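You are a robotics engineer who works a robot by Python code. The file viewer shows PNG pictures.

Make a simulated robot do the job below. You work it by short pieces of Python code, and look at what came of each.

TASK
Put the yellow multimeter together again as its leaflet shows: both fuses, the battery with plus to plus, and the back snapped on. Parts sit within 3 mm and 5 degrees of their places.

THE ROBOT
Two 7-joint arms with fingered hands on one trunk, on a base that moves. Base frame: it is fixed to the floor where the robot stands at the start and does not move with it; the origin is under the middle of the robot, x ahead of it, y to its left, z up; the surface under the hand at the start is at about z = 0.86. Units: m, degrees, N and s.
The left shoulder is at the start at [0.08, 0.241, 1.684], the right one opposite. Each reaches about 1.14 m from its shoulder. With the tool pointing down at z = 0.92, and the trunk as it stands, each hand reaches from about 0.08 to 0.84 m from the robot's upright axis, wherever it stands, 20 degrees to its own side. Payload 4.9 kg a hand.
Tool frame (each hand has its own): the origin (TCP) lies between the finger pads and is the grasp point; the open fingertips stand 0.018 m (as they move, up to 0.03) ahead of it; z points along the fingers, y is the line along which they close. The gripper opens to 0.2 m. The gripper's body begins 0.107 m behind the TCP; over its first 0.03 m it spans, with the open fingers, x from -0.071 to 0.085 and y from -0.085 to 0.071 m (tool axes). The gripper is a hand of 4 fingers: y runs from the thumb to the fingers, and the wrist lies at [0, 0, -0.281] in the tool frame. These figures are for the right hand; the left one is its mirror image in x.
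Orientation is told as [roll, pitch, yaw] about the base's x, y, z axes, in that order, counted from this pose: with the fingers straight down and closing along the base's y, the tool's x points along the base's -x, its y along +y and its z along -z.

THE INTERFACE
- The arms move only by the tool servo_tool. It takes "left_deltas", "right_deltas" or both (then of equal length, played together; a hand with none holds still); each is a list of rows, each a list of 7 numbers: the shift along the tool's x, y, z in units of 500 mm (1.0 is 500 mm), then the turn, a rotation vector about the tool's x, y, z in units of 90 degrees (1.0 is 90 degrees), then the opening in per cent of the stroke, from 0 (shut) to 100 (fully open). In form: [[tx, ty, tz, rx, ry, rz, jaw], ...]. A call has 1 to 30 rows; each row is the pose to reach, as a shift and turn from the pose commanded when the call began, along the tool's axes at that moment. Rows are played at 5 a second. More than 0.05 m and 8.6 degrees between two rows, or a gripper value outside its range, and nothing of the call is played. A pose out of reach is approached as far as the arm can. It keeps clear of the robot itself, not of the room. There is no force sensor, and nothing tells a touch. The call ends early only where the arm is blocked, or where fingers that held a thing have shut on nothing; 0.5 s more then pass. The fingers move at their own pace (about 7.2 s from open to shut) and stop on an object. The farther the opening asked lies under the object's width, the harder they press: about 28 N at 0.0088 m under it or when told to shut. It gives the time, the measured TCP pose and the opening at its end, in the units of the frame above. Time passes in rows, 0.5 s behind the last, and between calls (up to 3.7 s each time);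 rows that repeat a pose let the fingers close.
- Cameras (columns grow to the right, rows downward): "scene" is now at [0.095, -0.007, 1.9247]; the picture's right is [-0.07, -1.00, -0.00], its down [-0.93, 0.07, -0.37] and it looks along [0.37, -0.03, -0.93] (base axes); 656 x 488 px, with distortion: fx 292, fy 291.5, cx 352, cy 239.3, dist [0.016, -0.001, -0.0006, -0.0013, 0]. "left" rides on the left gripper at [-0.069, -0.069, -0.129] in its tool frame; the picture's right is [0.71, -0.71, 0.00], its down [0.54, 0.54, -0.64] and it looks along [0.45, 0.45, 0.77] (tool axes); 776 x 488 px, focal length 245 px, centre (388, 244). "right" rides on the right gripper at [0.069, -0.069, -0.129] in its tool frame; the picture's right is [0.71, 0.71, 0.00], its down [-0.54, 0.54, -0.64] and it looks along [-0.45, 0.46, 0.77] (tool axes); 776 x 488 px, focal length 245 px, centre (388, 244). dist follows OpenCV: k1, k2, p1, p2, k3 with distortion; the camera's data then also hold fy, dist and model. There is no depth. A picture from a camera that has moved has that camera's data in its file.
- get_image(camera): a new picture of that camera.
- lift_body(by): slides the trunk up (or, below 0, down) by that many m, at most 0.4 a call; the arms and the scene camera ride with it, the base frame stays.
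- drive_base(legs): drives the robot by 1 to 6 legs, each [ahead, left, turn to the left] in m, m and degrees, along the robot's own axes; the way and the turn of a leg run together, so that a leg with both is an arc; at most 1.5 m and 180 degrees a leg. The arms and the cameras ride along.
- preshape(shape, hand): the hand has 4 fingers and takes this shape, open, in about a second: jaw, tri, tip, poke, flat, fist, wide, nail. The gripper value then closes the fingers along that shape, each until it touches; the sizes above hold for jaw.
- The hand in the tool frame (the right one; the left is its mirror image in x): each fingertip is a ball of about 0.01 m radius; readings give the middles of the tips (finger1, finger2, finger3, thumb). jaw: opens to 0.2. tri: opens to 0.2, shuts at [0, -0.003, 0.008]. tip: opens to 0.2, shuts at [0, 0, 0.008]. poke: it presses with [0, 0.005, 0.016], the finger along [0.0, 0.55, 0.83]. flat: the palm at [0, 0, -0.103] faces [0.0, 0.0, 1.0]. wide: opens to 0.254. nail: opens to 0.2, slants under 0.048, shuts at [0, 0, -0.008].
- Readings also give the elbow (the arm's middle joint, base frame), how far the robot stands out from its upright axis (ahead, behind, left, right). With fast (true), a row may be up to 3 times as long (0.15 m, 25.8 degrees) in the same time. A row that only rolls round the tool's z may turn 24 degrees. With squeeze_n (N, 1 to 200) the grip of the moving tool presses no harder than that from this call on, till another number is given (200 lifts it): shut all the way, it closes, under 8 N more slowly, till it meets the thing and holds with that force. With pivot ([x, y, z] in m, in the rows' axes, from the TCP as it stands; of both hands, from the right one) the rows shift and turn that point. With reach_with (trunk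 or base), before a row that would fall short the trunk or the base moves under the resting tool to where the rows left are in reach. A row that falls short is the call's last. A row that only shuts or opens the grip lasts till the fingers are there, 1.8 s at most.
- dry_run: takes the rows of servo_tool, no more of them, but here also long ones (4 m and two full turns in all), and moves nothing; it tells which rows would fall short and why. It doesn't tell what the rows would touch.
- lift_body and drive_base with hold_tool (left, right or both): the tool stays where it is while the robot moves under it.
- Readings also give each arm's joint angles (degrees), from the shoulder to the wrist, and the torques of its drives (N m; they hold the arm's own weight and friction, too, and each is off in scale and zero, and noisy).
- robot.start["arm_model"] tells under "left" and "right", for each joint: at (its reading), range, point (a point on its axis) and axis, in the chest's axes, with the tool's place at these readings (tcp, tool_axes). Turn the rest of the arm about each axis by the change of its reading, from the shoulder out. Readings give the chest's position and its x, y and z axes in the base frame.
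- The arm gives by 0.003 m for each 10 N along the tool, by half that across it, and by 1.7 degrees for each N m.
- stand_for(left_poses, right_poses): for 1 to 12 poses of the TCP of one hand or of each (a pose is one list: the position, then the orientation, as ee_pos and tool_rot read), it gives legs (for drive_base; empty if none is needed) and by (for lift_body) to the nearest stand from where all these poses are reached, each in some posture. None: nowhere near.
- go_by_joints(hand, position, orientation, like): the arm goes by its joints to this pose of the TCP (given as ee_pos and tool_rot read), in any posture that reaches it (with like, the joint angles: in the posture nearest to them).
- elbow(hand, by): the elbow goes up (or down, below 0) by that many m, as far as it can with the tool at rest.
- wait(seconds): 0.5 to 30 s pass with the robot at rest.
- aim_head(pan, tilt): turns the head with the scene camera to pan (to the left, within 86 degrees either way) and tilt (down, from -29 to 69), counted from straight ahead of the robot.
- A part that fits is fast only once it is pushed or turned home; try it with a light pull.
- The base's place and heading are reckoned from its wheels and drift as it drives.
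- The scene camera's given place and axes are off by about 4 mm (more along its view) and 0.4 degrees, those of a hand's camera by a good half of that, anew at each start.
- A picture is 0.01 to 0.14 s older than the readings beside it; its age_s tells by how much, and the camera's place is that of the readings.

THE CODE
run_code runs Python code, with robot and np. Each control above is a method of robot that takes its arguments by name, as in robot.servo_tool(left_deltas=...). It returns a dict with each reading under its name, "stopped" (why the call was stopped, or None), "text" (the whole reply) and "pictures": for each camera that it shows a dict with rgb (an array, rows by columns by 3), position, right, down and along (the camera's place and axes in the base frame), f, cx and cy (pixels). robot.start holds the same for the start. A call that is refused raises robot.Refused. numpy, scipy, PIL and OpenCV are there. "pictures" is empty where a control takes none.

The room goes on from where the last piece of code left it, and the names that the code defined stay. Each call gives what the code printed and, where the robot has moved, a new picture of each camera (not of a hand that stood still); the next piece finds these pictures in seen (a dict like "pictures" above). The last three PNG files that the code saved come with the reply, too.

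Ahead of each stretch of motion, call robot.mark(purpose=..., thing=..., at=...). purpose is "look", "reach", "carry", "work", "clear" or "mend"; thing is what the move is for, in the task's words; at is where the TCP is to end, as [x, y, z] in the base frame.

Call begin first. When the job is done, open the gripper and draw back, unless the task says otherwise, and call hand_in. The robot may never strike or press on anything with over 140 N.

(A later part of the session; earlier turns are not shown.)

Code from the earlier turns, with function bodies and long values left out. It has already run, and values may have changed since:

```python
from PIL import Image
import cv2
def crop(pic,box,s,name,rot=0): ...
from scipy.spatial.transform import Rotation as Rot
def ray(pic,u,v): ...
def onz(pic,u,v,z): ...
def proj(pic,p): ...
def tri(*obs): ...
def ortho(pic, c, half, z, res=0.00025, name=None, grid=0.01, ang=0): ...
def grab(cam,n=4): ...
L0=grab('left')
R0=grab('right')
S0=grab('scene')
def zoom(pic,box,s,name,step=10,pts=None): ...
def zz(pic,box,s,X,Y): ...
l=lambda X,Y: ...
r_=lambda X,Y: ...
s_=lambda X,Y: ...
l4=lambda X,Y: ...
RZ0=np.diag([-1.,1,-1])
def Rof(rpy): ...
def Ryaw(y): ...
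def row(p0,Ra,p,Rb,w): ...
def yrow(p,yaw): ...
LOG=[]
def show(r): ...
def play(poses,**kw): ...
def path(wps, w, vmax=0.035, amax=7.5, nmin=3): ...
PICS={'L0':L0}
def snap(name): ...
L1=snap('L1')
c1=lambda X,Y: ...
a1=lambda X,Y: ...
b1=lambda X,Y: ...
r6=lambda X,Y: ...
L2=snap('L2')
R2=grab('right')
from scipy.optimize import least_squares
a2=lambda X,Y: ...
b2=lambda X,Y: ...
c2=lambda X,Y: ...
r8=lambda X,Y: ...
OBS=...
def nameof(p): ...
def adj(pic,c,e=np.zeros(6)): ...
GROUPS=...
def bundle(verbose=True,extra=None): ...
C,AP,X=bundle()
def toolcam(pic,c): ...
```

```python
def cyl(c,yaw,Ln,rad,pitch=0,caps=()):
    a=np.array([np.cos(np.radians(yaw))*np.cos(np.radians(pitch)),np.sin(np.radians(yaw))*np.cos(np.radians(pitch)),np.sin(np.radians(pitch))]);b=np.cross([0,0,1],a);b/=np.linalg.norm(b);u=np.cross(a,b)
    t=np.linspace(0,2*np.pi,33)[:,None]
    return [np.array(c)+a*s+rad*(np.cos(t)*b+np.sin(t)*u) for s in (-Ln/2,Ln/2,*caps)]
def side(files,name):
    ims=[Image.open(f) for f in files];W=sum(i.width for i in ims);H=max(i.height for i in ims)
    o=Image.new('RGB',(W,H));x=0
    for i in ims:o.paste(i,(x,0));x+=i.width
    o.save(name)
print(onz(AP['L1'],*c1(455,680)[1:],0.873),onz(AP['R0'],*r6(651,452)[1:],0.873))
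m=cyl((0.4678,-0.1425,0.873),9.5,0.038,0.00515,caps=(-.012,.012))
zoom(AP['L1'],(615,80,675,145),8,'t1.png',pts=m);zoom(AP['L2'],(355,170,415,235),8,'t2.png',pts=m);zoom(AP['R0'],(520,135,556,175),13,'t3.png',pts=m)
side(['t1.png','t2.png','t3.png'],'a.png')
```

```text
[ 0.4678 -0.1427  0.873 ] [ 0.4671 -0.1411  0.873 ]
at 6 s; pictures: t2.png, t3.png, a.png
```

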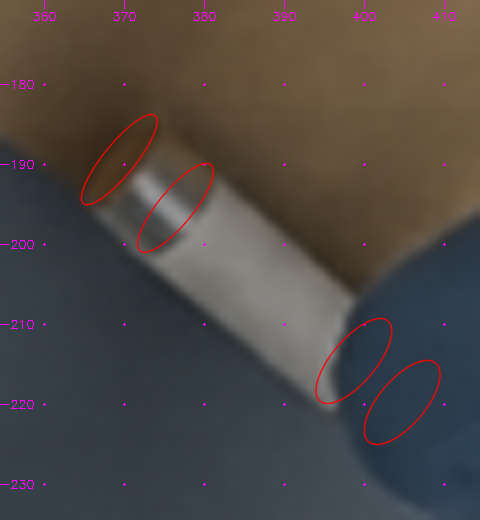

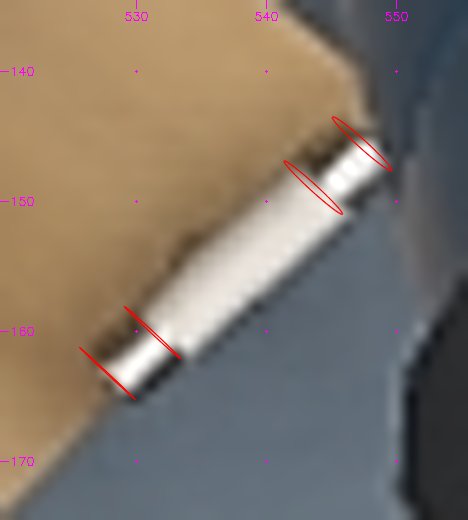

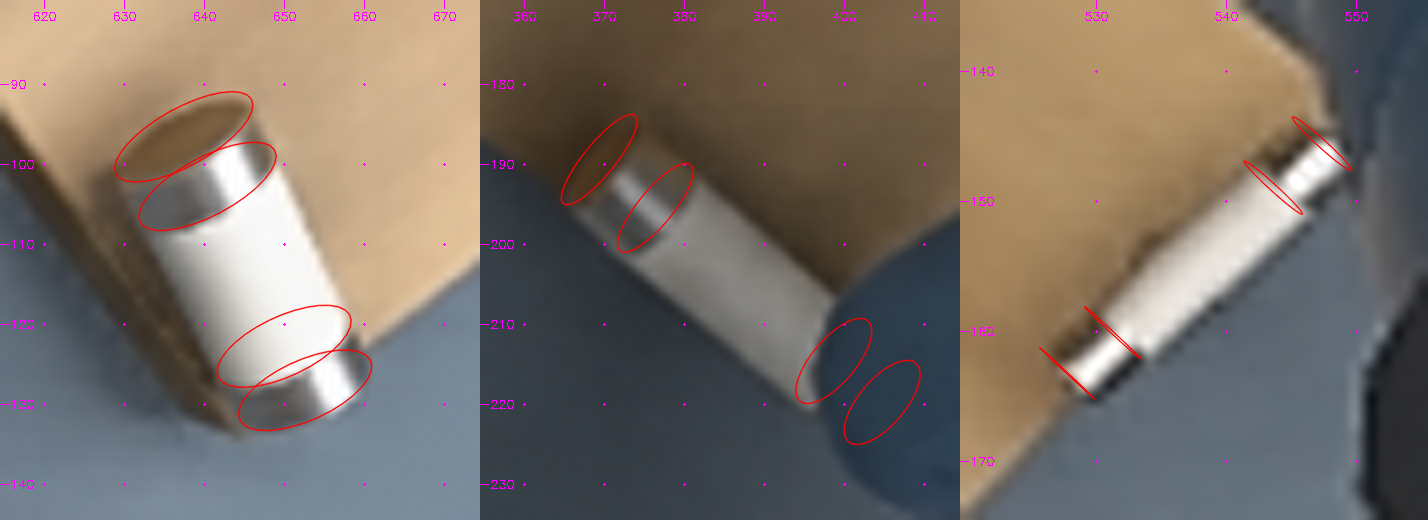

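```python
zoom(L0,(155,55,265,175),6,'t1.png');zoom(L0,(515,55,625,175),6,'t2.png');side(['t1.png','t2.png'],'a.png')
zoom(L0,(270,275,330,350),10,'t1.png');zoom(L0,(447,275,507,350),10,'t2.png');side(['t1.png','t2.png'],'b.png')
import os
for f in('t1.png','t2.png','t3.png'):os.remove(f)
```

```text
at 6 s; pictures: a.png, b.png
```

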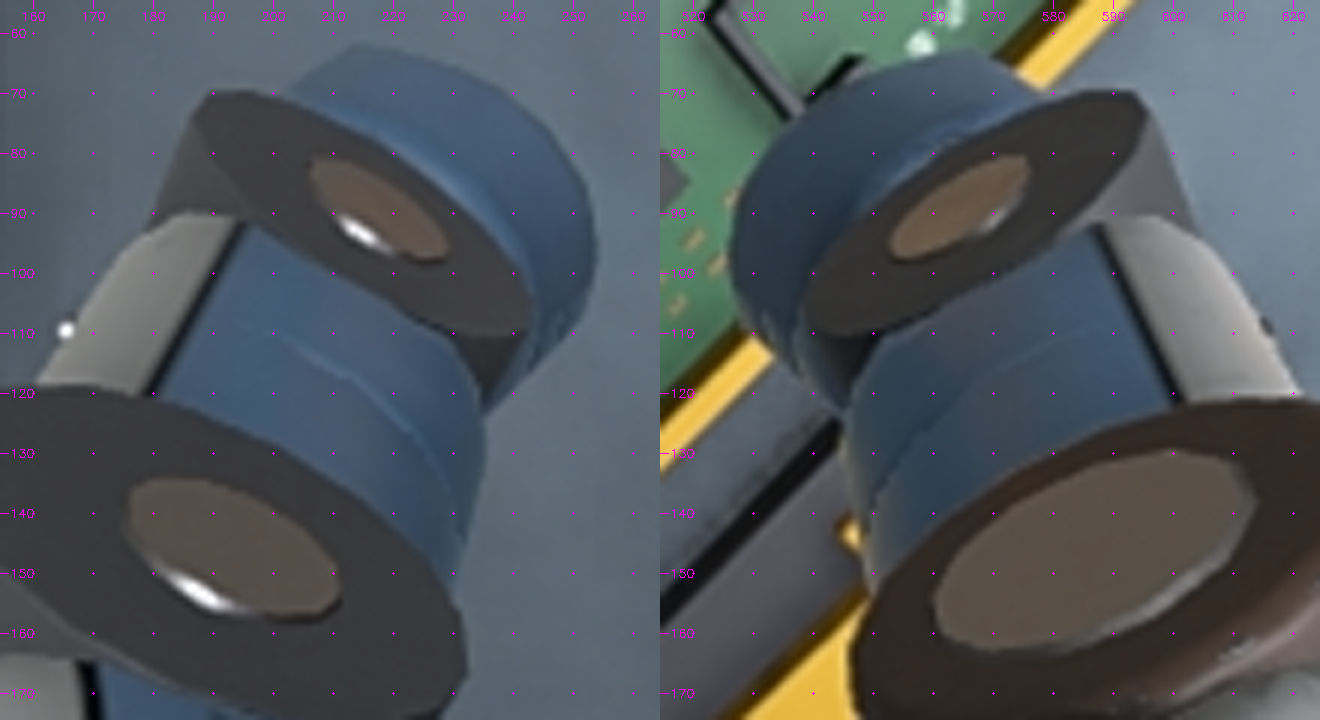

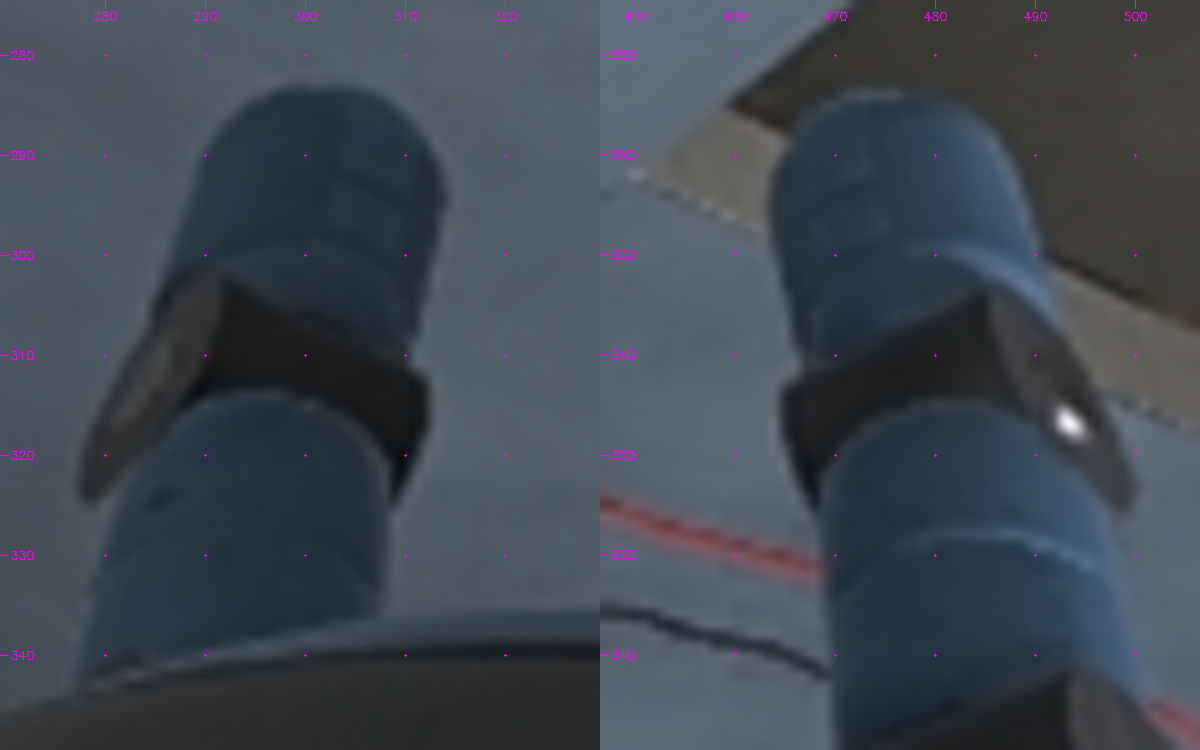

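```python
L0['read']={k:v for k,v in robot.start.items() if k!='pictures'}
def ballsil(pic,c,rad=0.01):
    c=np.array(c,float);d=c-pic['position'];D=np.linalg.norm(d);d/=D
    a=np.cross(d,[0.3,0.2,1]);a/=np.linalg.norm(a);b=np.cross(d,a);t=np.linspace(0,2*np.pi,49)[:,None]
    return c-d*rad**2/D+rad*np.sqrt(1-rad**2/D**2)*(np.cos(t)*a+np.sin(t)*b)
def multi(specs,name):
    fs=[]
    for i,(pic,box,s,pts) in enumerate(specs):
        f=f'/tmp/m{i}.bmp';zoom(pic,box,s,f,pts=pts);fs.append(f)
    side(fs,name)
T=toolcam(L0,C[0]);m=[ballsil(T,c) for c in([-.11,0,.008],[0,.11,.008],[.11,0,.008],[0,-.11,.008])]
print(T['position'],T['along'])
multi([(T,(195,50,265,120),5,m),(T,(515,50,585,120),5,m),(T,(280,275,320,320),8,m),(T,(457,275,497,320),8,m)],'a.png')
T=toolcam(L2,C[0]);m=[ballsil(T,c) for c in([0,.0205,-.008],[0,-.0205,-.008])]
zoom(T,(330,175,460,295),8,'b.png',pts=m)
```

```text
[-0.0682 -0.0683 -0.131 ] [0.4531 0.4542 0.767 ]
at 6 s; pictures: a.png, b.png
```

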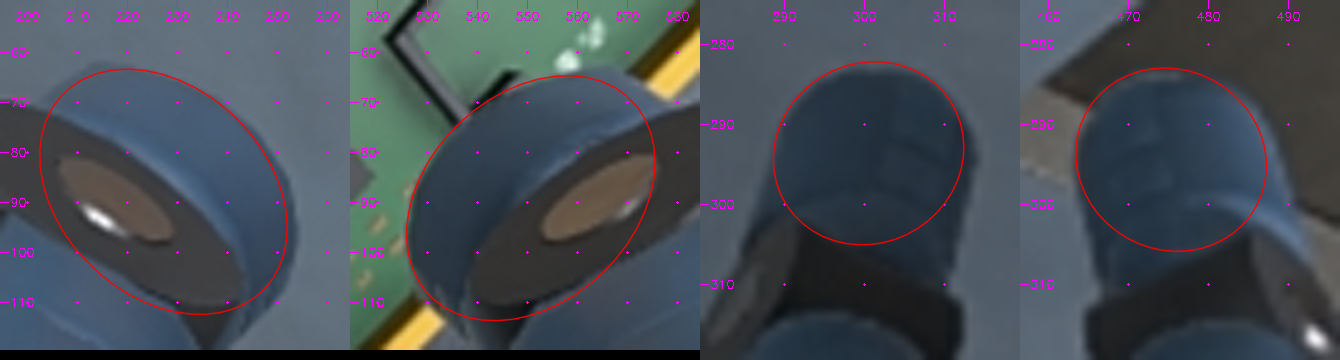

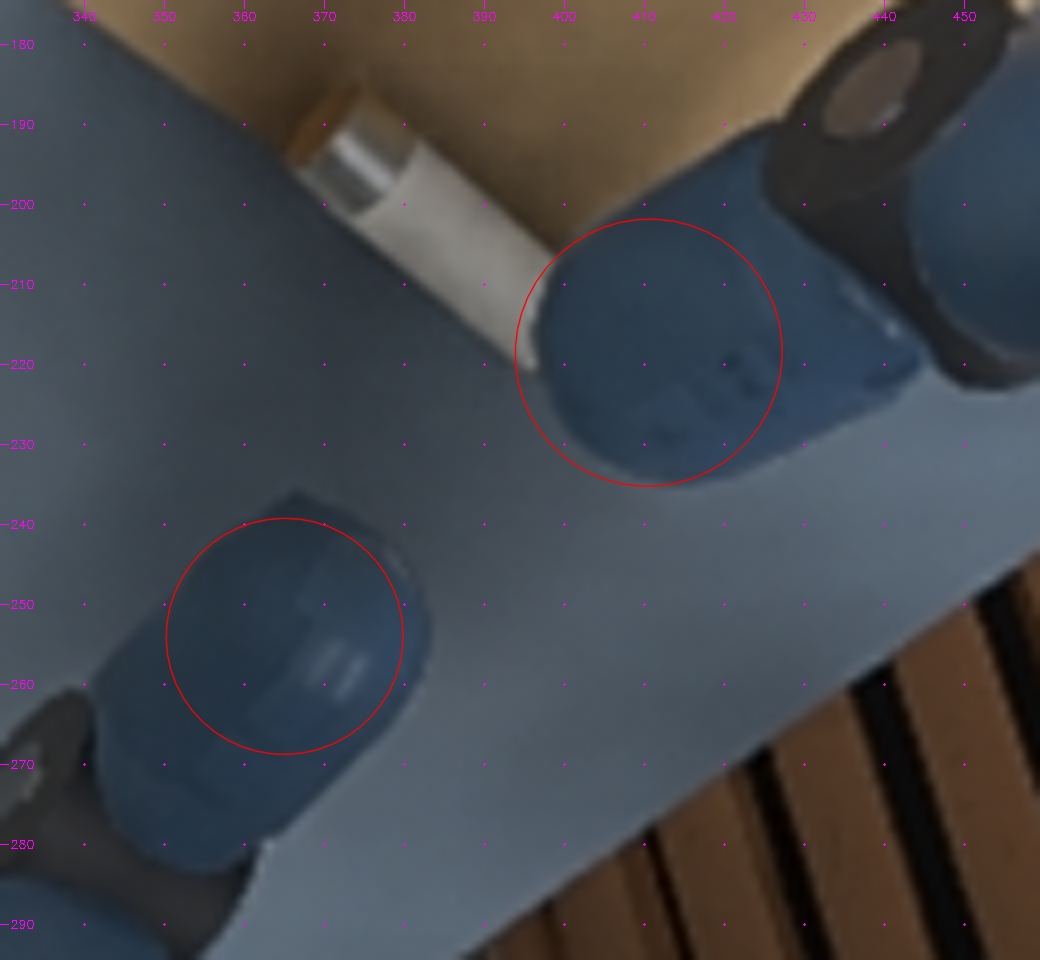

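```python
s40,c40=np.sin(np.radians(40)),np.cos(np.radians(40));h=np.sqrt(.5)
TN={'position':np.array([-.069,-.069,-.129]),'right':np.array([h,-h,0]),'down':np.array([c40*h,c40*h,-s40]),'along':np.array([s40*h,s40*h,c40]),'f':245.,'cx':388.,'cy':244.}
def toolcam(pic,c):
    q=adj(TN,c);q['rgb']=pic['rgb'];return q
def tcp_of(pic):
    M=np.stack([pic['right'],pic['down'],pic['along']],1);N=np.stack([TN['right'],TN['down'],TN['along']],1)
    Rm=M@N.T;U,_,Vt=np.linalg.svd(Rm);Rm=U@Vt
    return pic['position']-Rm@TN['position'],Rm
def ptcp(pic):
    p,Rm=tcp_of(pic);return p,Rot.from_matrix(Rm@RZ0).as_euler('xyz',degrees=True).round(2)
for p in(L0,L1,L2):print(ptcp(p),p['read']['left_ee_pos'],p['read']['left_tool_rot'])
print(ptcp(seen['left']), LOG[-1]['pictures'].keys())
def fingers(C,X):
    T=adj(TN,C[0]);o=[]
    f=proj(T,[[0,.11,.008],[.11,0,.008],[-.11,0,.008],[0,-.11,.008],[0,.0205,-.008],[0,-.0205,-.008]])
    o+= list(((f[0]+f[1])/2-[388.6,294.4])/[0.5,0.8]); o.append((f[1][1]-f[0][1]-0.8)/0.6)
    o.append(((f[2][0]+f[3][0])/2-390.2)/0.8)
    o.append(((f[4][0]+f[5][0])/2-390.3)/0.8)
    return np.array(o)
T=adj(TN,C[0]);print(proj(T,[[0,.11,.008],[.11,0,.008],[-.11,0,.008],[0,-.11,.008],[0,.0205,-.008],[0,-.0205,-.008]]))
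OBS['bfuse']=[c1(455,682),r6(651,452),(L2,387.9,206.4)]
C,AP,X=bundle(extra=fingers);print(adj(TN,C[0])['position'])
```

```text
(array([0.651 , 0.2163, 1.1213]), array([ 0.03,  0.01, -0.05])) [0.6518, 0.2162, 1.1208] [0.1, 0.1, -0.1]
(array([0.5735, 0.0549, 0.976 ]), array([-0.2 , -0.24,  4.18])) [0.5751, 0.0559, 0.9758] [-0.1, -0.2, 4.1]
(array([ 0.468 , -0.1434,  0.9052]), array([0.15, 0.31, 9.16])) [0.4686, -0.1419, 0.9045] [0.1, 0.1, 9.1]
(array([ 0.468 , -0.1434,  0.9052]), array([0.15, 0.31, 9.16])) dict_keys([])
[[301.358  294.271 ]
 [475.6742 294.9418]
 [228.9717  90.7436]
 [550.3277  91.6632]
 [367.3109 254.2539]
 [413.0878 218.736 ]]
L0 rms px 0.24 e [ 0.0614 -0.149   0.0311] [-0.08 -0.02 -0.01]
L1 rms px 0.19 e [-0.0248  0.2941  0.0285] [ 0.06  0.02 -0.  ]
L2 rms px 0.13 e [-0.0402 -0.1221 -0.0364] [0.02 0.01 0.02]
R0 rms px 0.14 e [-0.0037  0.0002 -0.0105] [-0.   -0.01  0.02]
S0 rms px 0.25 e [ 0.0076 -0.0001 -0.0127] [ 0.    0.   -0.01]
L [-0.6037  1.005  -1.3662] [-0.053  -0.0309 -0.2106]
R [ 0.1221 -0.3859  0.6503] [-0.0215  0.0832 -0.1832]
S [-0.0781 -0.421   6.6692] [-0.0946  0.0559  0.179 ]
sd L [0.42   0.8607 2.1064] [0.1348 0.1046 0.0752]
plus [ 0.5273 -0.1554  0.8854]
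minus [ 0.5414 -0.1561  0.8854]
bw_near [ 0.5211 -0.163   0.8853]
board_fl [ 0.5488 -0.1154  0.8682]
board_nr [ 0.4799 -0.2887  0.8683]
rim_fl [0.6077 0.1651 0.8927]
rim_fr [ 0.6379 -0.0216  0.8927]
rim_nr [ 0.5479 -0.0364  0.8927]
rim_nl [0.5171 0.1505 0.8927]
rin_fl [0.6011 0.1558 0.8926]
rin_fr [ 0.6288 -0.0152  0.8927]
rin_nr [ 0.5544 -0.0277  0.8927]
chip [0.5769 0.0693 0.8822]
d1 [0.6001 0.0824 0.8822]
d2 [0.6017 0.0723 0.8822]
d3 [0.6034 0.0623 0.8823]
d4 [0.5923 0.081  0.8823]
d5 [0.5939 0.0711 0.8823]
sfuse [ 0.4889 -0.2154  0.8727]
bfuse [ 0.4679 -0.1423  0.8743]
[-0.0695 -0.0686 -0.1307]
at 6 s; pictures: none, as the robot has not moved
```

```python
AM=robot.start['arm_model']['left']
def fk(r):
    q=np.radians(np.array(r['left_joint angles'])-AM['at']);Pn=np.array(AM['point'],float);A=np.array(AM['axis'],float);t=np.array(AM['tcp'],float)
    for i in range(7):
        Rq=Rot.from_rotvec(A[i]/np.linalg.norm(A[i])*q[i]).as_matrix()
        t=Pn[i]+Rq@(t-Pn[i]);Pn[i+1:]=Pn[i]+(Pn[i+1:]-Pn[i])@Rq.T;A[i+1:]=A[i+1:]@Rq.T
    return t,np.cross(A,t-Pn)
def dforce(r0,r1):
    J=fk(r1)[1];d=np.array(r1['left_joint torques'])-r0['left_joint torques']
    w=1/np.array([.3,.3,.2,.2,.06,.06,.05])
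    return -np.linalg.lstsq(J*w[:,None],d*w,rcond=None)[0].round(1)
r=play([((0.4684,-0.1415,z),9.2,0.021) for z in(0.897,0.887,0.879,0.874,0.871)])
print(dforce(LOG[-2],LOG[-1]))
L3=snap('L3');print(ptcp(L3))
A3=adj(L3,C[0])
zoom(A3,(330,175,460,295),8,'a.png',pts=cyl((0.4677,-0.1423,0.8736),9.3,0.038,0.00515,caps=(.012,)))
```

```text
t 7.5 stop None pos [0.4674, -0.141, 0.871] rot [0.1, 0.1, 9.0] w 0.0215
 tips [[-0.1468, 0.0004, -0.0127], [-0.0003, 0.0203, -0.0082], [0.1463, 0.0, -0.0129], [0.0004, -0.0202, -0.0087]]
 q [-33.5, 13.0, -14.6, 68.8, 3.3, -81.3, 146.4] tau [-1.84, 20.64, 3.63, 14.47, -0.16, 0.18, -0.37] chest [0.0073, -0.0042, 1.6846] base [-0.0026, -0.0015, 0.1]
[-0.1  0.  -0.2]
(array([ 0.4685, -0.1405,  0.8715]), array([0.05, 0.18, 9.09]))
at 8 s; pictures: scene, left, a.png
```

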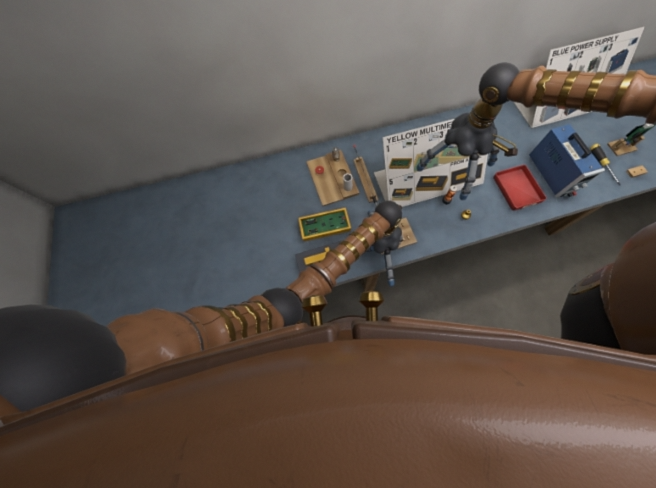

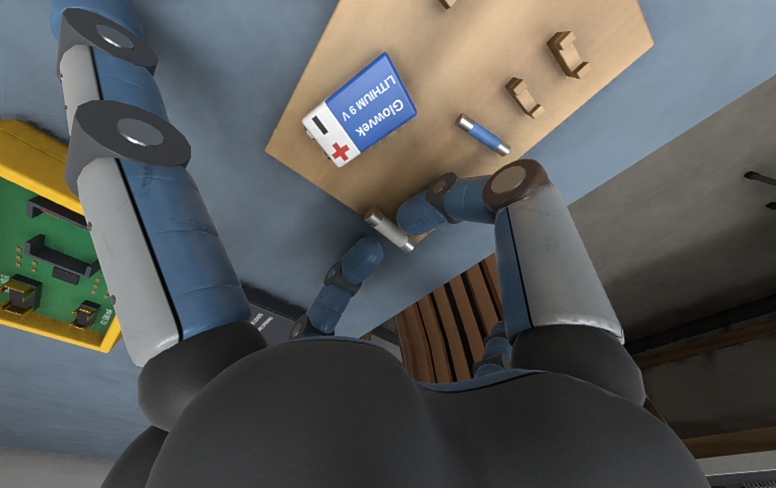

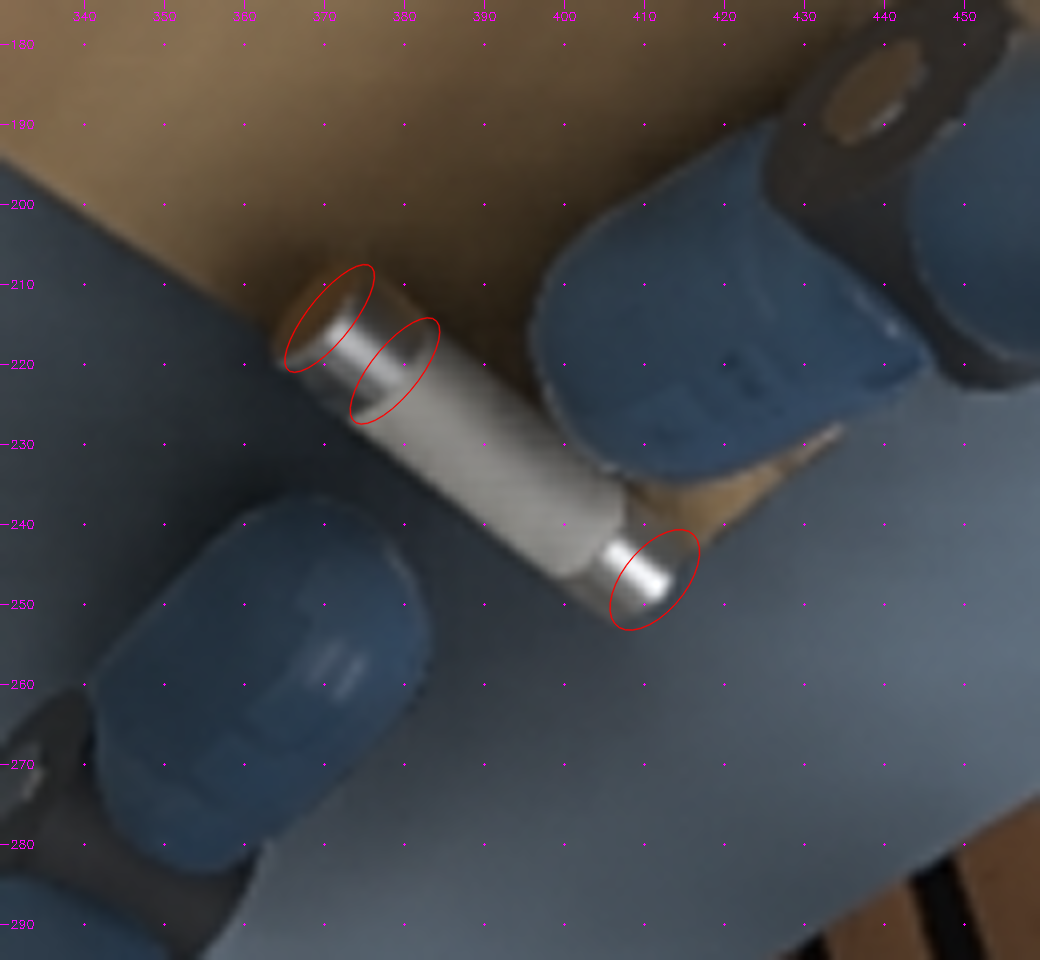

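```python
def match(newA,refA,p,half=0.005,search=0.004,res=0.0001):
    a=ortho(refA,p[:2],half,p[2],res,grid=0).astype(np.float32);b=ortho(newA,p[:2],half+search,p[2],res,grid=0).astype(np.float32)
    m=cv2.matchTemplate(b,a,cv2.TM_CCOEFF_NORMED);_,v,_,(j,i)=cv2.minMaxLoc(m)
    q=np.array(p)+[search-i*res,search-j*res,0]
    return proj(newA,q)[0],v,(q-p)[:2]*1000
def addobs(name,refs,thr=0.85,half=0.005,search=0.004,A=None):
    A=A or adj(PICS[name],C[0])
    for k,ref in refs.items():
        o=[o for o in OBS[k] if o[0] is PICS[ref]]
        p=onz(AP[ref],o[0][1],o[0][2],X[k][2]) if o else X[k]
        uv,v,d=match(A,AP[ref],p,half,search)
        print(k,uv.round(1),round(v,2),d.round(1),'' if v>thr else 'skip')
        OBS[k]=[o for o in OBS[k] if o[0] is not PICS[name]]
        if v>thr: OBS[k].append((PICS[name],*uv))
addobs('L3',dict(plus='L2',minus='L2',bw_near='L2',board_fl='L2',board_nr='L2',d1='L2',d2='L2',d3='L2',d4='L2',rim_nl='L0'),0.8)
import inspect
def bundle(verbose=True,extra=fingers,only=None):
    names=sorted({nameof(o[0]) for v in OBS.values() for o in v}); keys=list(OBS)
    ob={n:[(i,o[1],o[2]) for i,k in enumerate(keys) for o in OBS[k] if o[0] is PICS[n]] for n in names}
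    x0=np.r_[np.zeros(18+6*len(names)),np.concatenate([tri(*OBS[k])[0] for k in keys])]
    ci={'L':0,'R':1,'S':2}
    E0=np.zeros((len(names),6))
    for i,n in enumerate(names):
        if n[0]=='L': E0[i,:3]=(np.array(PICS[n]['read']['left_ee_pos'])-tcp_of(PICS[n])[0])/2
    def res(x,pr=False):
        C=x[:18].reshape(3,6);E=x[18:18+6*len(names)].reshape(-1,6);X=x[18+6*len(names):].reshape(-1,3)
        out=[(C/np.array([[.002,.002,.003,.004,.004,.004]]*2+[[.004,.004,.006,.007,.007,.007]])).ravel(),((E-E0)/np.array([.00045]*3+[.0016]*3)).ravel()]
        for n,e in zip(names,E):
            o=np.array(ob[n]); d=proj(adj(PICS[n],C[ci[n[0]]],e),X[o[:,0].astype(int)])-o[:,1:]
            out.append(d.ravel()/0.3)
            if pr: print(n,'rms px',np.sqrt((d**2).mean()).round(2),'e',(e[:3]*1000).round(1),np.degrees(e[3:]).round(2), ptcp(adj(PICS[n],np.zeros(6),e)) if n[0]=='L' else '')
        for g in GROUPS:
            z=np.array([X[keys.index(k)][2] for k in g if k in keys]); out.append((z-z.mean())/0.0002)
        if extra: out.append(extra(C,dict(zip(keys,X))))
        return np.concatenate(out)
    s=least_squares(res,x0,x_scale=1e-3,loss='soft_l1',f_scale=2)
    x=s.x;C=x[:18].reshape(3,6);E=x[18:18+6*len(names)].reshape(-1,6);X=x[18+6*len(names):].reshape(-1,3)
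    sd=np.sqrt(np.diag(np.linalg.inv(s.jac.T@s.jac)))
    if verbose:
        res(x,True)
        for k,c in zip('LRS',C): print(k,c[:3]*1000,np.degrees(c[3:]))
        print('sd L',sd[:3]*1000,np.degrees(sd[3:6]),adj(TN,C[0])['position'])
        for k,p in zip(keys,X):
            if only is None or k in only: print(k,p)
    return C,{n:adj(PICS[n],C[ci[n[0]]],e) for n,e in zip(names,E)},dict(zip(keys,X))
OBS['bfuse'].append((L3,390.3,231.0))
C,AP,X=bundle(only=['bfuse','sfuse','board_fl','rim_fl','chip','plus'])
zoom(L3,(0,180,130,360),7,'a.png')
```

```text
plus [340.  151.3] 0.99 [0.8 0.6] 
minus [319.5 124.6] 0.99 [0.7 0.6] 
bw_near [360.8 152.7] 1.0 [0.9 0.7] 
board_fl [263.7 150.6] 0.99 [0.8 0.2] 
board_nr [653.9  43.9] 0.99 [1.1 1.8] 
d1 [ 17.7 264.4] 0.97 [ 0.3 -1.9] 
d2 [ 17.9 257.1] 0.93 [ 0.3 -1.8] 
d3 [ 17.6 249.1] 0.86 [ 0.4 -1.7] 
d4 [ 33.1 269.9] 0.96 [ 0.4 -2. ] 
rim_nl [106.5 353. ] 0.97 [ 1.7 -1. ] 
L0 rms px 0.24 e [ 0.5 -0.1 -0.1] [-0.05 -0.02 -0.06] (array([0.6517, 0.2162, 1.121 ]), array([-0.02, -0.01, -0.11]))
L1 rms px 0.2 e [ 0.6  0.9 -0.3] [ 0.03  0.04 -0.  ] (array([0.574 , 0.0559, 0.9758]), array([-0.17, -0.2 ,  4.17]))
L2 rms px 0.12 e [ 0.2  0.5 -0.7] [ 0.02  0.01 -0.  ] (array([ 0.4682, -0.1428,  0.9044]), array([0.17, 0.31, 9.16]))
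L3 rms px 0.09 e [-0.4 -0.4  0.4] [ 0.01 -0.04  0.05] (array([ 0.4681, -0.1409,  0.8718]), array([0.06, 0.13, 9.14]))
R0 rms px 0.14 e [-0.  0. -0.] [-0.   -0.01  0.02] 
S0 rms px 0.26 e [ 0.  0. -0.] [ 0.    0.   -0.01] 
L [-0.1627  1.3773 -1.581 ] [ 0.0575 -0.162  -0.2017]
R [ 0.4159 -0.3662  0.8929] [-0.0356  0.0284 -0.1263]
S [-0.3338 -0.8465  8.507 ] [-0.0829  0.0332  0.2994]
sd L [0.4163 0.8253 2.1145] [0.1115 0.1032 0.0796] [-0.0691 -0.0689 -0.1311]
plus [ 0.5277 -0.155   0.8853]
board_fl [ 0.5493 -0.1151  0.868 ]
rim_fl [0.6087 0.1653 0.8927]
chip [0.5778 0.0696 0.8821]
sfuse [ 0.4892 -0.2149  0.8724]
bfuse [ 0.4683 -0.1419  0.874 ]
at 8 s; pictures: a.png
```

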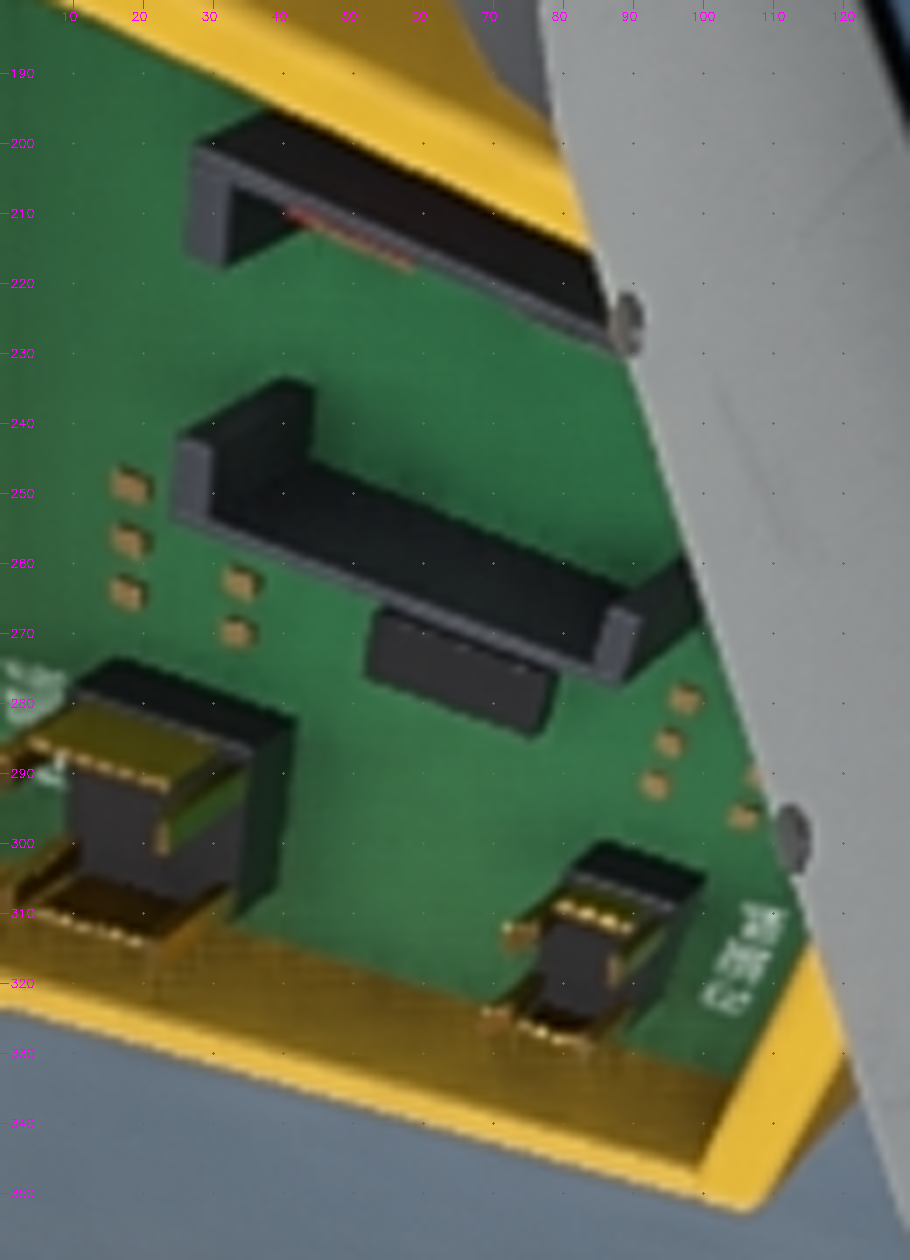

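```python
r=play([((0.4686,-0.1428,0.8698),9.2,0.021),((0.4686,-0.143,0.8685),9.2,0.021)])
print(dforce(LOG[-2],LOG[-1]))
L4=snap('L4');print(ptcp(L4))
def locate(name,refs,thr=0.85,half=0.005,search=0.004,quiet=True):
    pic=PICS[name];A=adj(pic,C[0]);P3=[];U=[]
    for k,ref in refs.items():
        uv,v,d=match(A,AP[ref],X[k],half,search)
        if not quiet: print(k,round(v,2),d)
        if v>thr:P3.append(X[k]);U.append(uv)
    P3=np.array(P3);U=np.array(U)
    e0=np.r_[(np.array(pic['read']['left_ee_pos'])-tcp_of(pic)[0])/2,0,0,0]
    f=lambda e:np.r_[(proj(adj(pic,C[0],e),P3)-U).ravel()/0.3,(e-e0)/np.array([.0006]*3+[.0016]*3)]
    s=least_squares(f,e0,x_scale=1e-3,loss='soft_l1',f_scale=2);e=s.x
    AP[name]=adj(pic,C[0],e);t=ptcp(adj(pic,np.zeros(6),e))
    print(name,len(U),'pts rms',(0.3*np.sqrt((s.fun[:-6]**2).mean())).round(2),'e',(e[:3]*1000).round(1),'tcp',t);return t
BR=dict(plus='L3',minus='L3',bw_near='L3',board_fl='L3',board_nr='L3',d4='L3',rim_nl='L3',sfuse='L3')
locate('L4',BR)
multi([(AP['L3'],(350,185,440,275),7,None),(AP['L4'],(350,185,440,275),7,None)],'a.png')
```

```text
t 8.2 stop None pos [0.4676, -0.1427, 0.8697] rot [0.0, 0.0, 9.0] w 0.0219
 tips [[-0.1468, 0.0004, -0.0127], [-0.0003, 0.0203, -0.0082], [0.1463, 0.0, -0.0129], [-0.0008, -0.0202, -0.0091]]
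 q [-33.7, 13.2, -14.6, 68.1, 3.4, -80.8, 146.6] tau [-2.01, 20.48, 3.42, 13.54, -0.12, 0.2, -0.35] chest [0.0072, -0.0042, 1.6846] base [-0.0026, -0.0015, 0.1]
[-0.   0.2  1.6]
(array([ 0.4687, -0.1429,  0.8704]), array([0.11, 0.18, 9.05]))
L4 8 pts rms 0.13 e [-0.3  0.4 -0.2] tcp (array([ 0.4684, -0.1429,  0.8701]), array([0.  , 0.14, 9.13]))
at 8 s; pictures: scene, a.png
```

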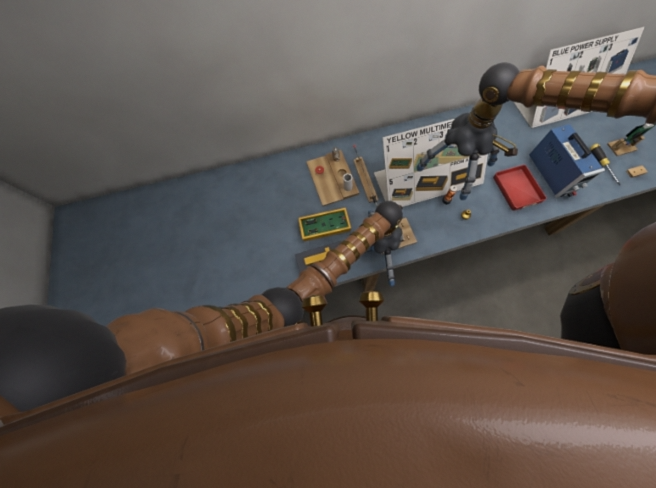

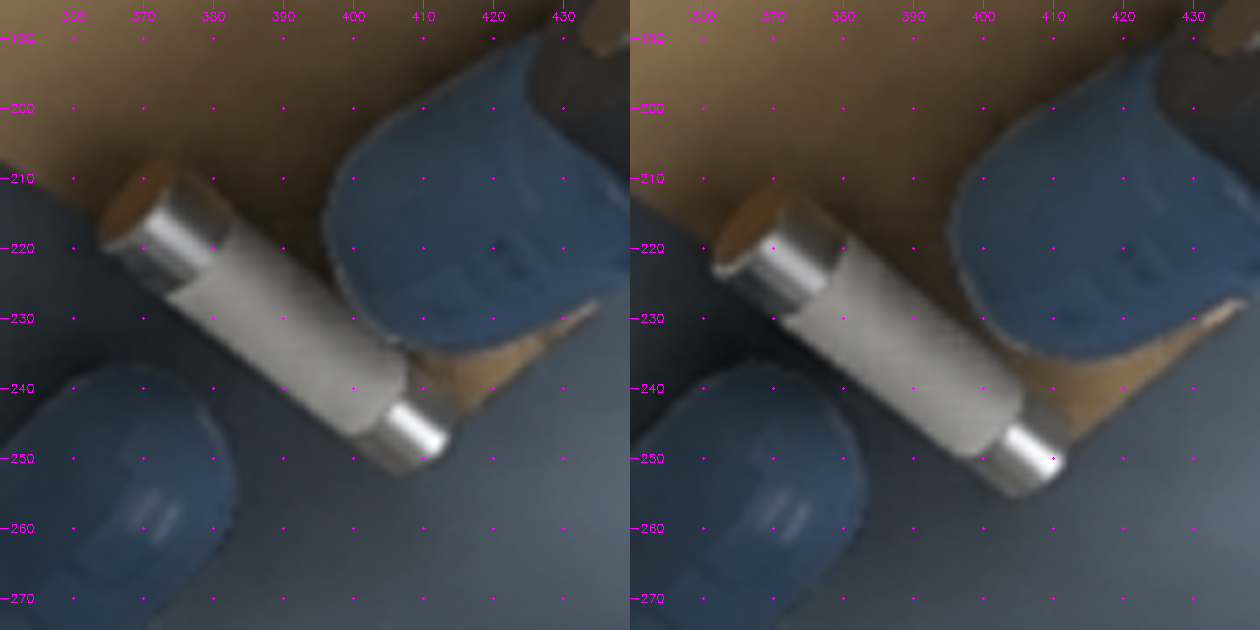

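```python
g=(0.4686,-0.1428,0.8707)
r=play([(g,9.2,0.021),(g,9.2,0.0),(g,9.2,0.0)],squeeze_n=5)
print(dforce(LOG[-3],LOG[-1]))
L5=snap('L5');locate('L5',BR)
zoom(AP['L5'],(330,175,460,295),8,'a.png')
```

```text
t 10.0 stop None pos [0.4675, -0.1412, 0.8714] rot [0.1, 0.0, 9.0] w 0.0035
 tips [[-0.1272, 0.0002, 0.0004], [0.0, 0.0121, -0.0075], [0.1283, 0.0006, 0.0004], [-0.0002, -0.0127, -0.0074]]
 q [-33.7, 13.1, -14.6, 68.5, 3.4, -81.1, 146.6] tau [-1.69, 21.14, 3.71, 13.34, -0.07, 0.06, -0.38] chest [0.0072, -0.0042, 1.6846] base [-0.0026, -0.0015, 0.1]
[ 0.2 -0.1  0.8]
L5 8 pts rms 0.48 e [ 0.2  1.5 -0.4] tcp (array([ 0.4685, -0.1429,  0.8716]), array([-0.  ,  0.11,  9.15]))
at 10 s; pictures: scene, left, a.png
```

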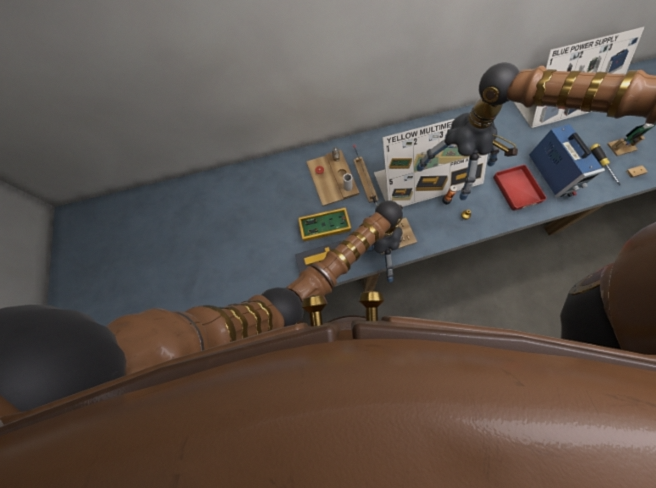

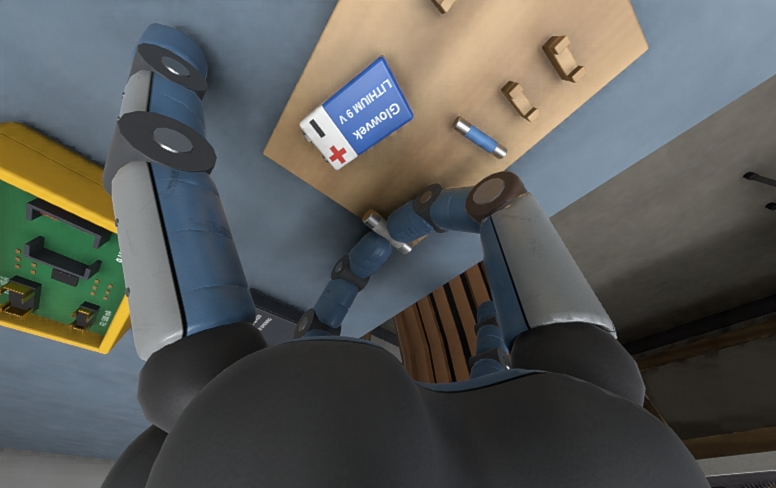

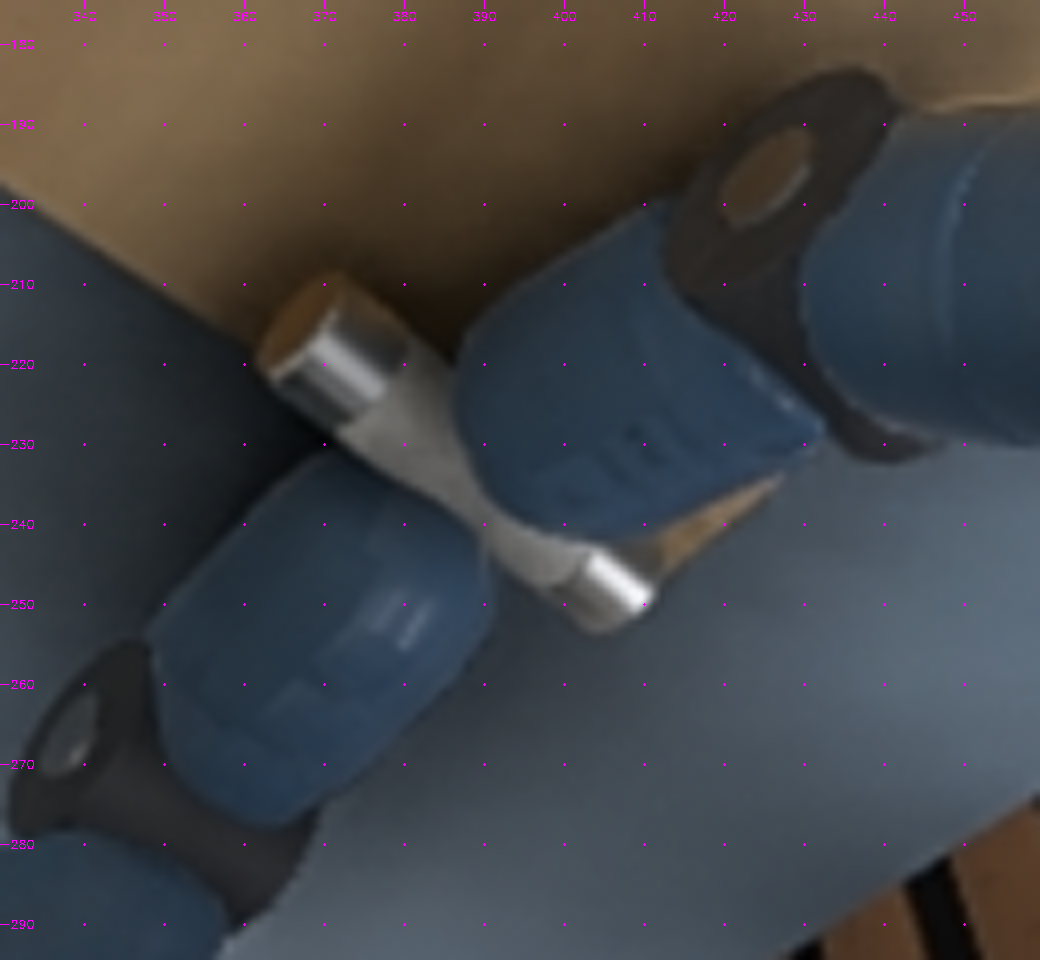

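```python
robot.mark(purpose='carry',thing='big fuse',at=[0.587,0.118,0.895])
r=play([((0.4686,-0.1428,z),9.2,0.0) for z in(0.875,0.883,0.891,0.899,0.907)])
L6=snap('L6');locate('L6',dict(plus='L2',minus='L2',bw_near='L2',board_fl='L2',board_nr='L2',d4='L2',d1='L2',sfuse='L2'),quiet=False)
zoom(AP['L6'],(330,175,460,295),8,'a.png')
```

```text
t 11.5 stop None pos [0.4666, -0.1421, 0.908] rot [0.0, 0.0, 9.0] w 0.0035
 tips [[-0.122, -0.0004, 0.0035], [0.0, 0.0121, -0.0075], [0.1211, -0.0006, 0.0035], [-0.0002, -0.0127, -0.0074]]
 q [-33.4, 12.0, -14.4, 75.1, 3.0, -86.5, 146.5] tau [-1.82, 21.61, 3.7, 14.66, -0.12, 0.03, -0.34] chest [0.0072, -0.0041, 1.6846] base [-0.0026, -0.0015, 0.1]
plus 1.0 [-0.9  0.5]
minus 1.0 [-0.9  0.5]
bw_near 0.99 [-0.9  0.5]
board_fl 0.99 [-0.8  0.5]
board_nr 1.0 [-0.7  0.4]
d4 0.97 [-1.1  1.3]
d1 0.97 [-1.   1.5]
sfuse 0.99 [-2.8 -0.5]
L6 8 pts rms 0.78 e [ 0.7 -0.3 -0.2] tcp (array([ 0.4678, -0.1429,  0.9077]), array([-0.03,  0.15,  9.12]))
at 11 s; pictures: scene, left, a.png
```

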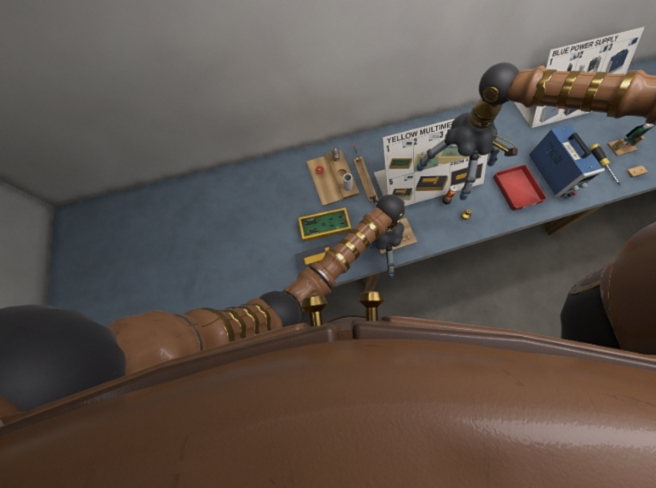

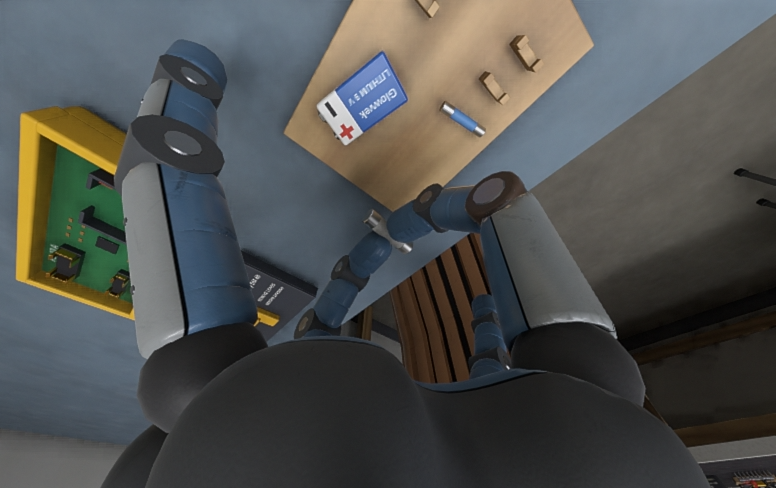

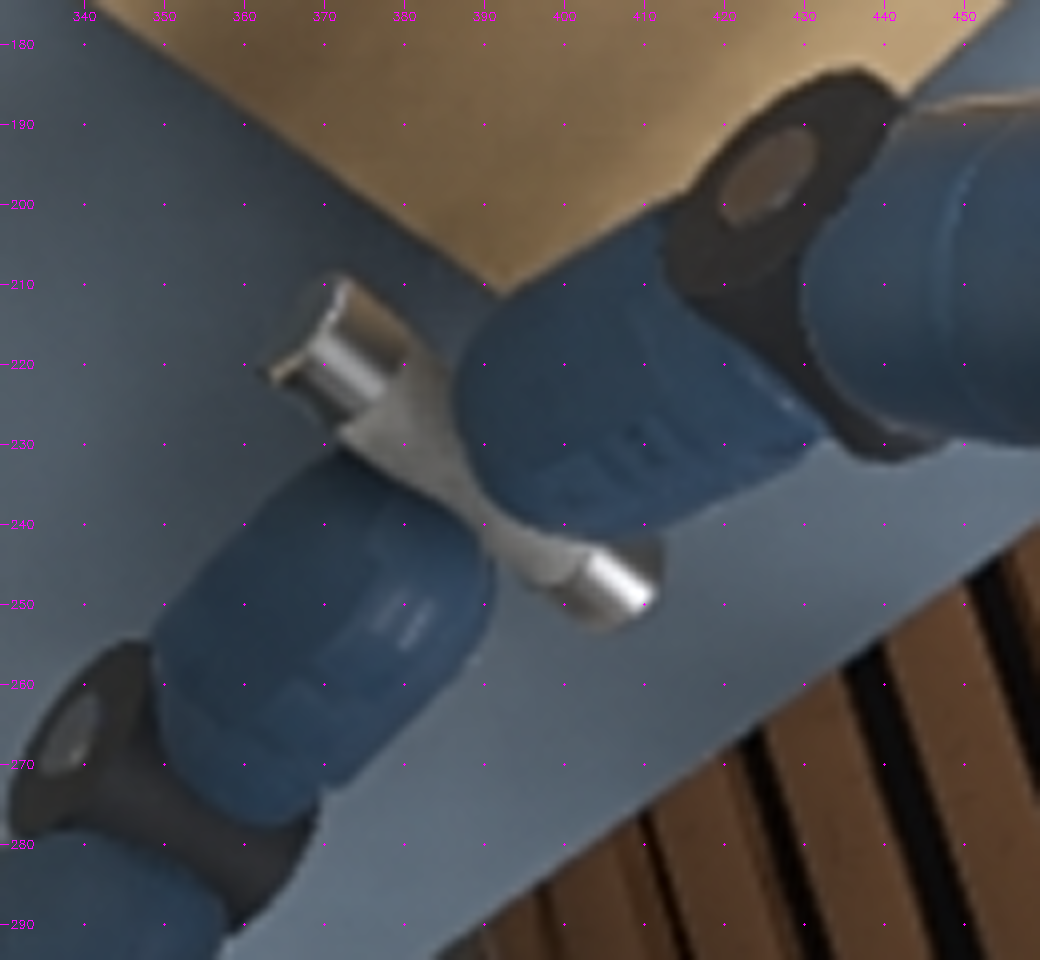

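```python
r=robot.get_image(camera='left');print({k:v for k,v in r.items() if k!='pictures'})
Q=r['pictures']['left']
print(robot.dry_run(left_deltas=[[0,0,0,0,0,0,0]])['text'])
multi([(L6,(120,20,260,200),4,None),(Q,(120,20,260,200),4,None)],'a.png')
def meterframe(X):
    c=np.mean([X[k] for k in('rim_fl','rim_fr','rim_nr','rim_nl')],0)
    d=X['rim_fl']+X['rim_nl']-X['rim_fr']-X['rim_nr']
    return c,np.degrees(np.arctan2(d[1],d[0]))-90
MC,MA=meterframe(X);print(MC,MA)
def tom(p):
    d=np.array(p)-MC;a=np.radians(MA);return np.array([d[0]*np.cos(a)+d[1]*np.sin(a),-d[0]*np.sin(a)+d[1]*np.cos(a),p[2]])*1000
def frm(t,s,z):
    a=np.radians(MA);return np.array([MC[0]+(t*np.cos(a)-s*np.sin(a))/1000,MC[1]+(t*np.sin(a)+s*np.cos(a))/1000,z/1000])
for k in X:print(k,tom(X[k]).round(1))
ortho(AP['L1'],MC,(0.05,0.1),0.886,0.00015,'b.png',ang=MA)
zoom(AP['L6'],(30,160,150,310),8,'c.png')
```

```text
{'stopped': None, 'text': 'taken', 'taken': ''}
every row is in reach
left fingertips at the last pose, as now bent (base frame): [[0.588, -0.123, 0.905], [0.466, -0.131, 0.916], [0.349, -0.162, 0.904], [0.47, -0.154, 0.916]]
[0.5786 0.0648 0.8927] 9.072695784833428
plus [ -84.9 -209.   885.3]
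minus [ -71.1 -211.9  885.3]
bw_near [ -92.3 -215.5  885.2]
board_fl [ -57.3 -173.   868. ]
board_nr [-152.8 -332.9  868. ]
rim_fl [ 45.6  94.6 892.7]
rim_fr [ 45.6 -94.5 892.7]
rim_nr [-45.6 -94.8 892.6]
rim_nl [-45.6  94.7 892.8]
rin_fl [ 37.6  86.4 892.5]
rin_fr [ 37.6 -86.7 892.7]
rin_nr [-37.8 -87.2 892.7]
chip [ -0.    4.9 882.1]
d1 [ 24.9  14.2 882. ]
d2 [ 24.9   4.  882.1]
d3 [ 25.   -6.2 882.2]
d4 [ 17.   14.1 882.1]
d5 [ 16.9   4.  882.1]
sfuse [-132.3 -262.1  872.4]
bfuse [-141.5 -186.7  874. ]
at 11 s; pictures: scene, a.png, b.png, c.png
```

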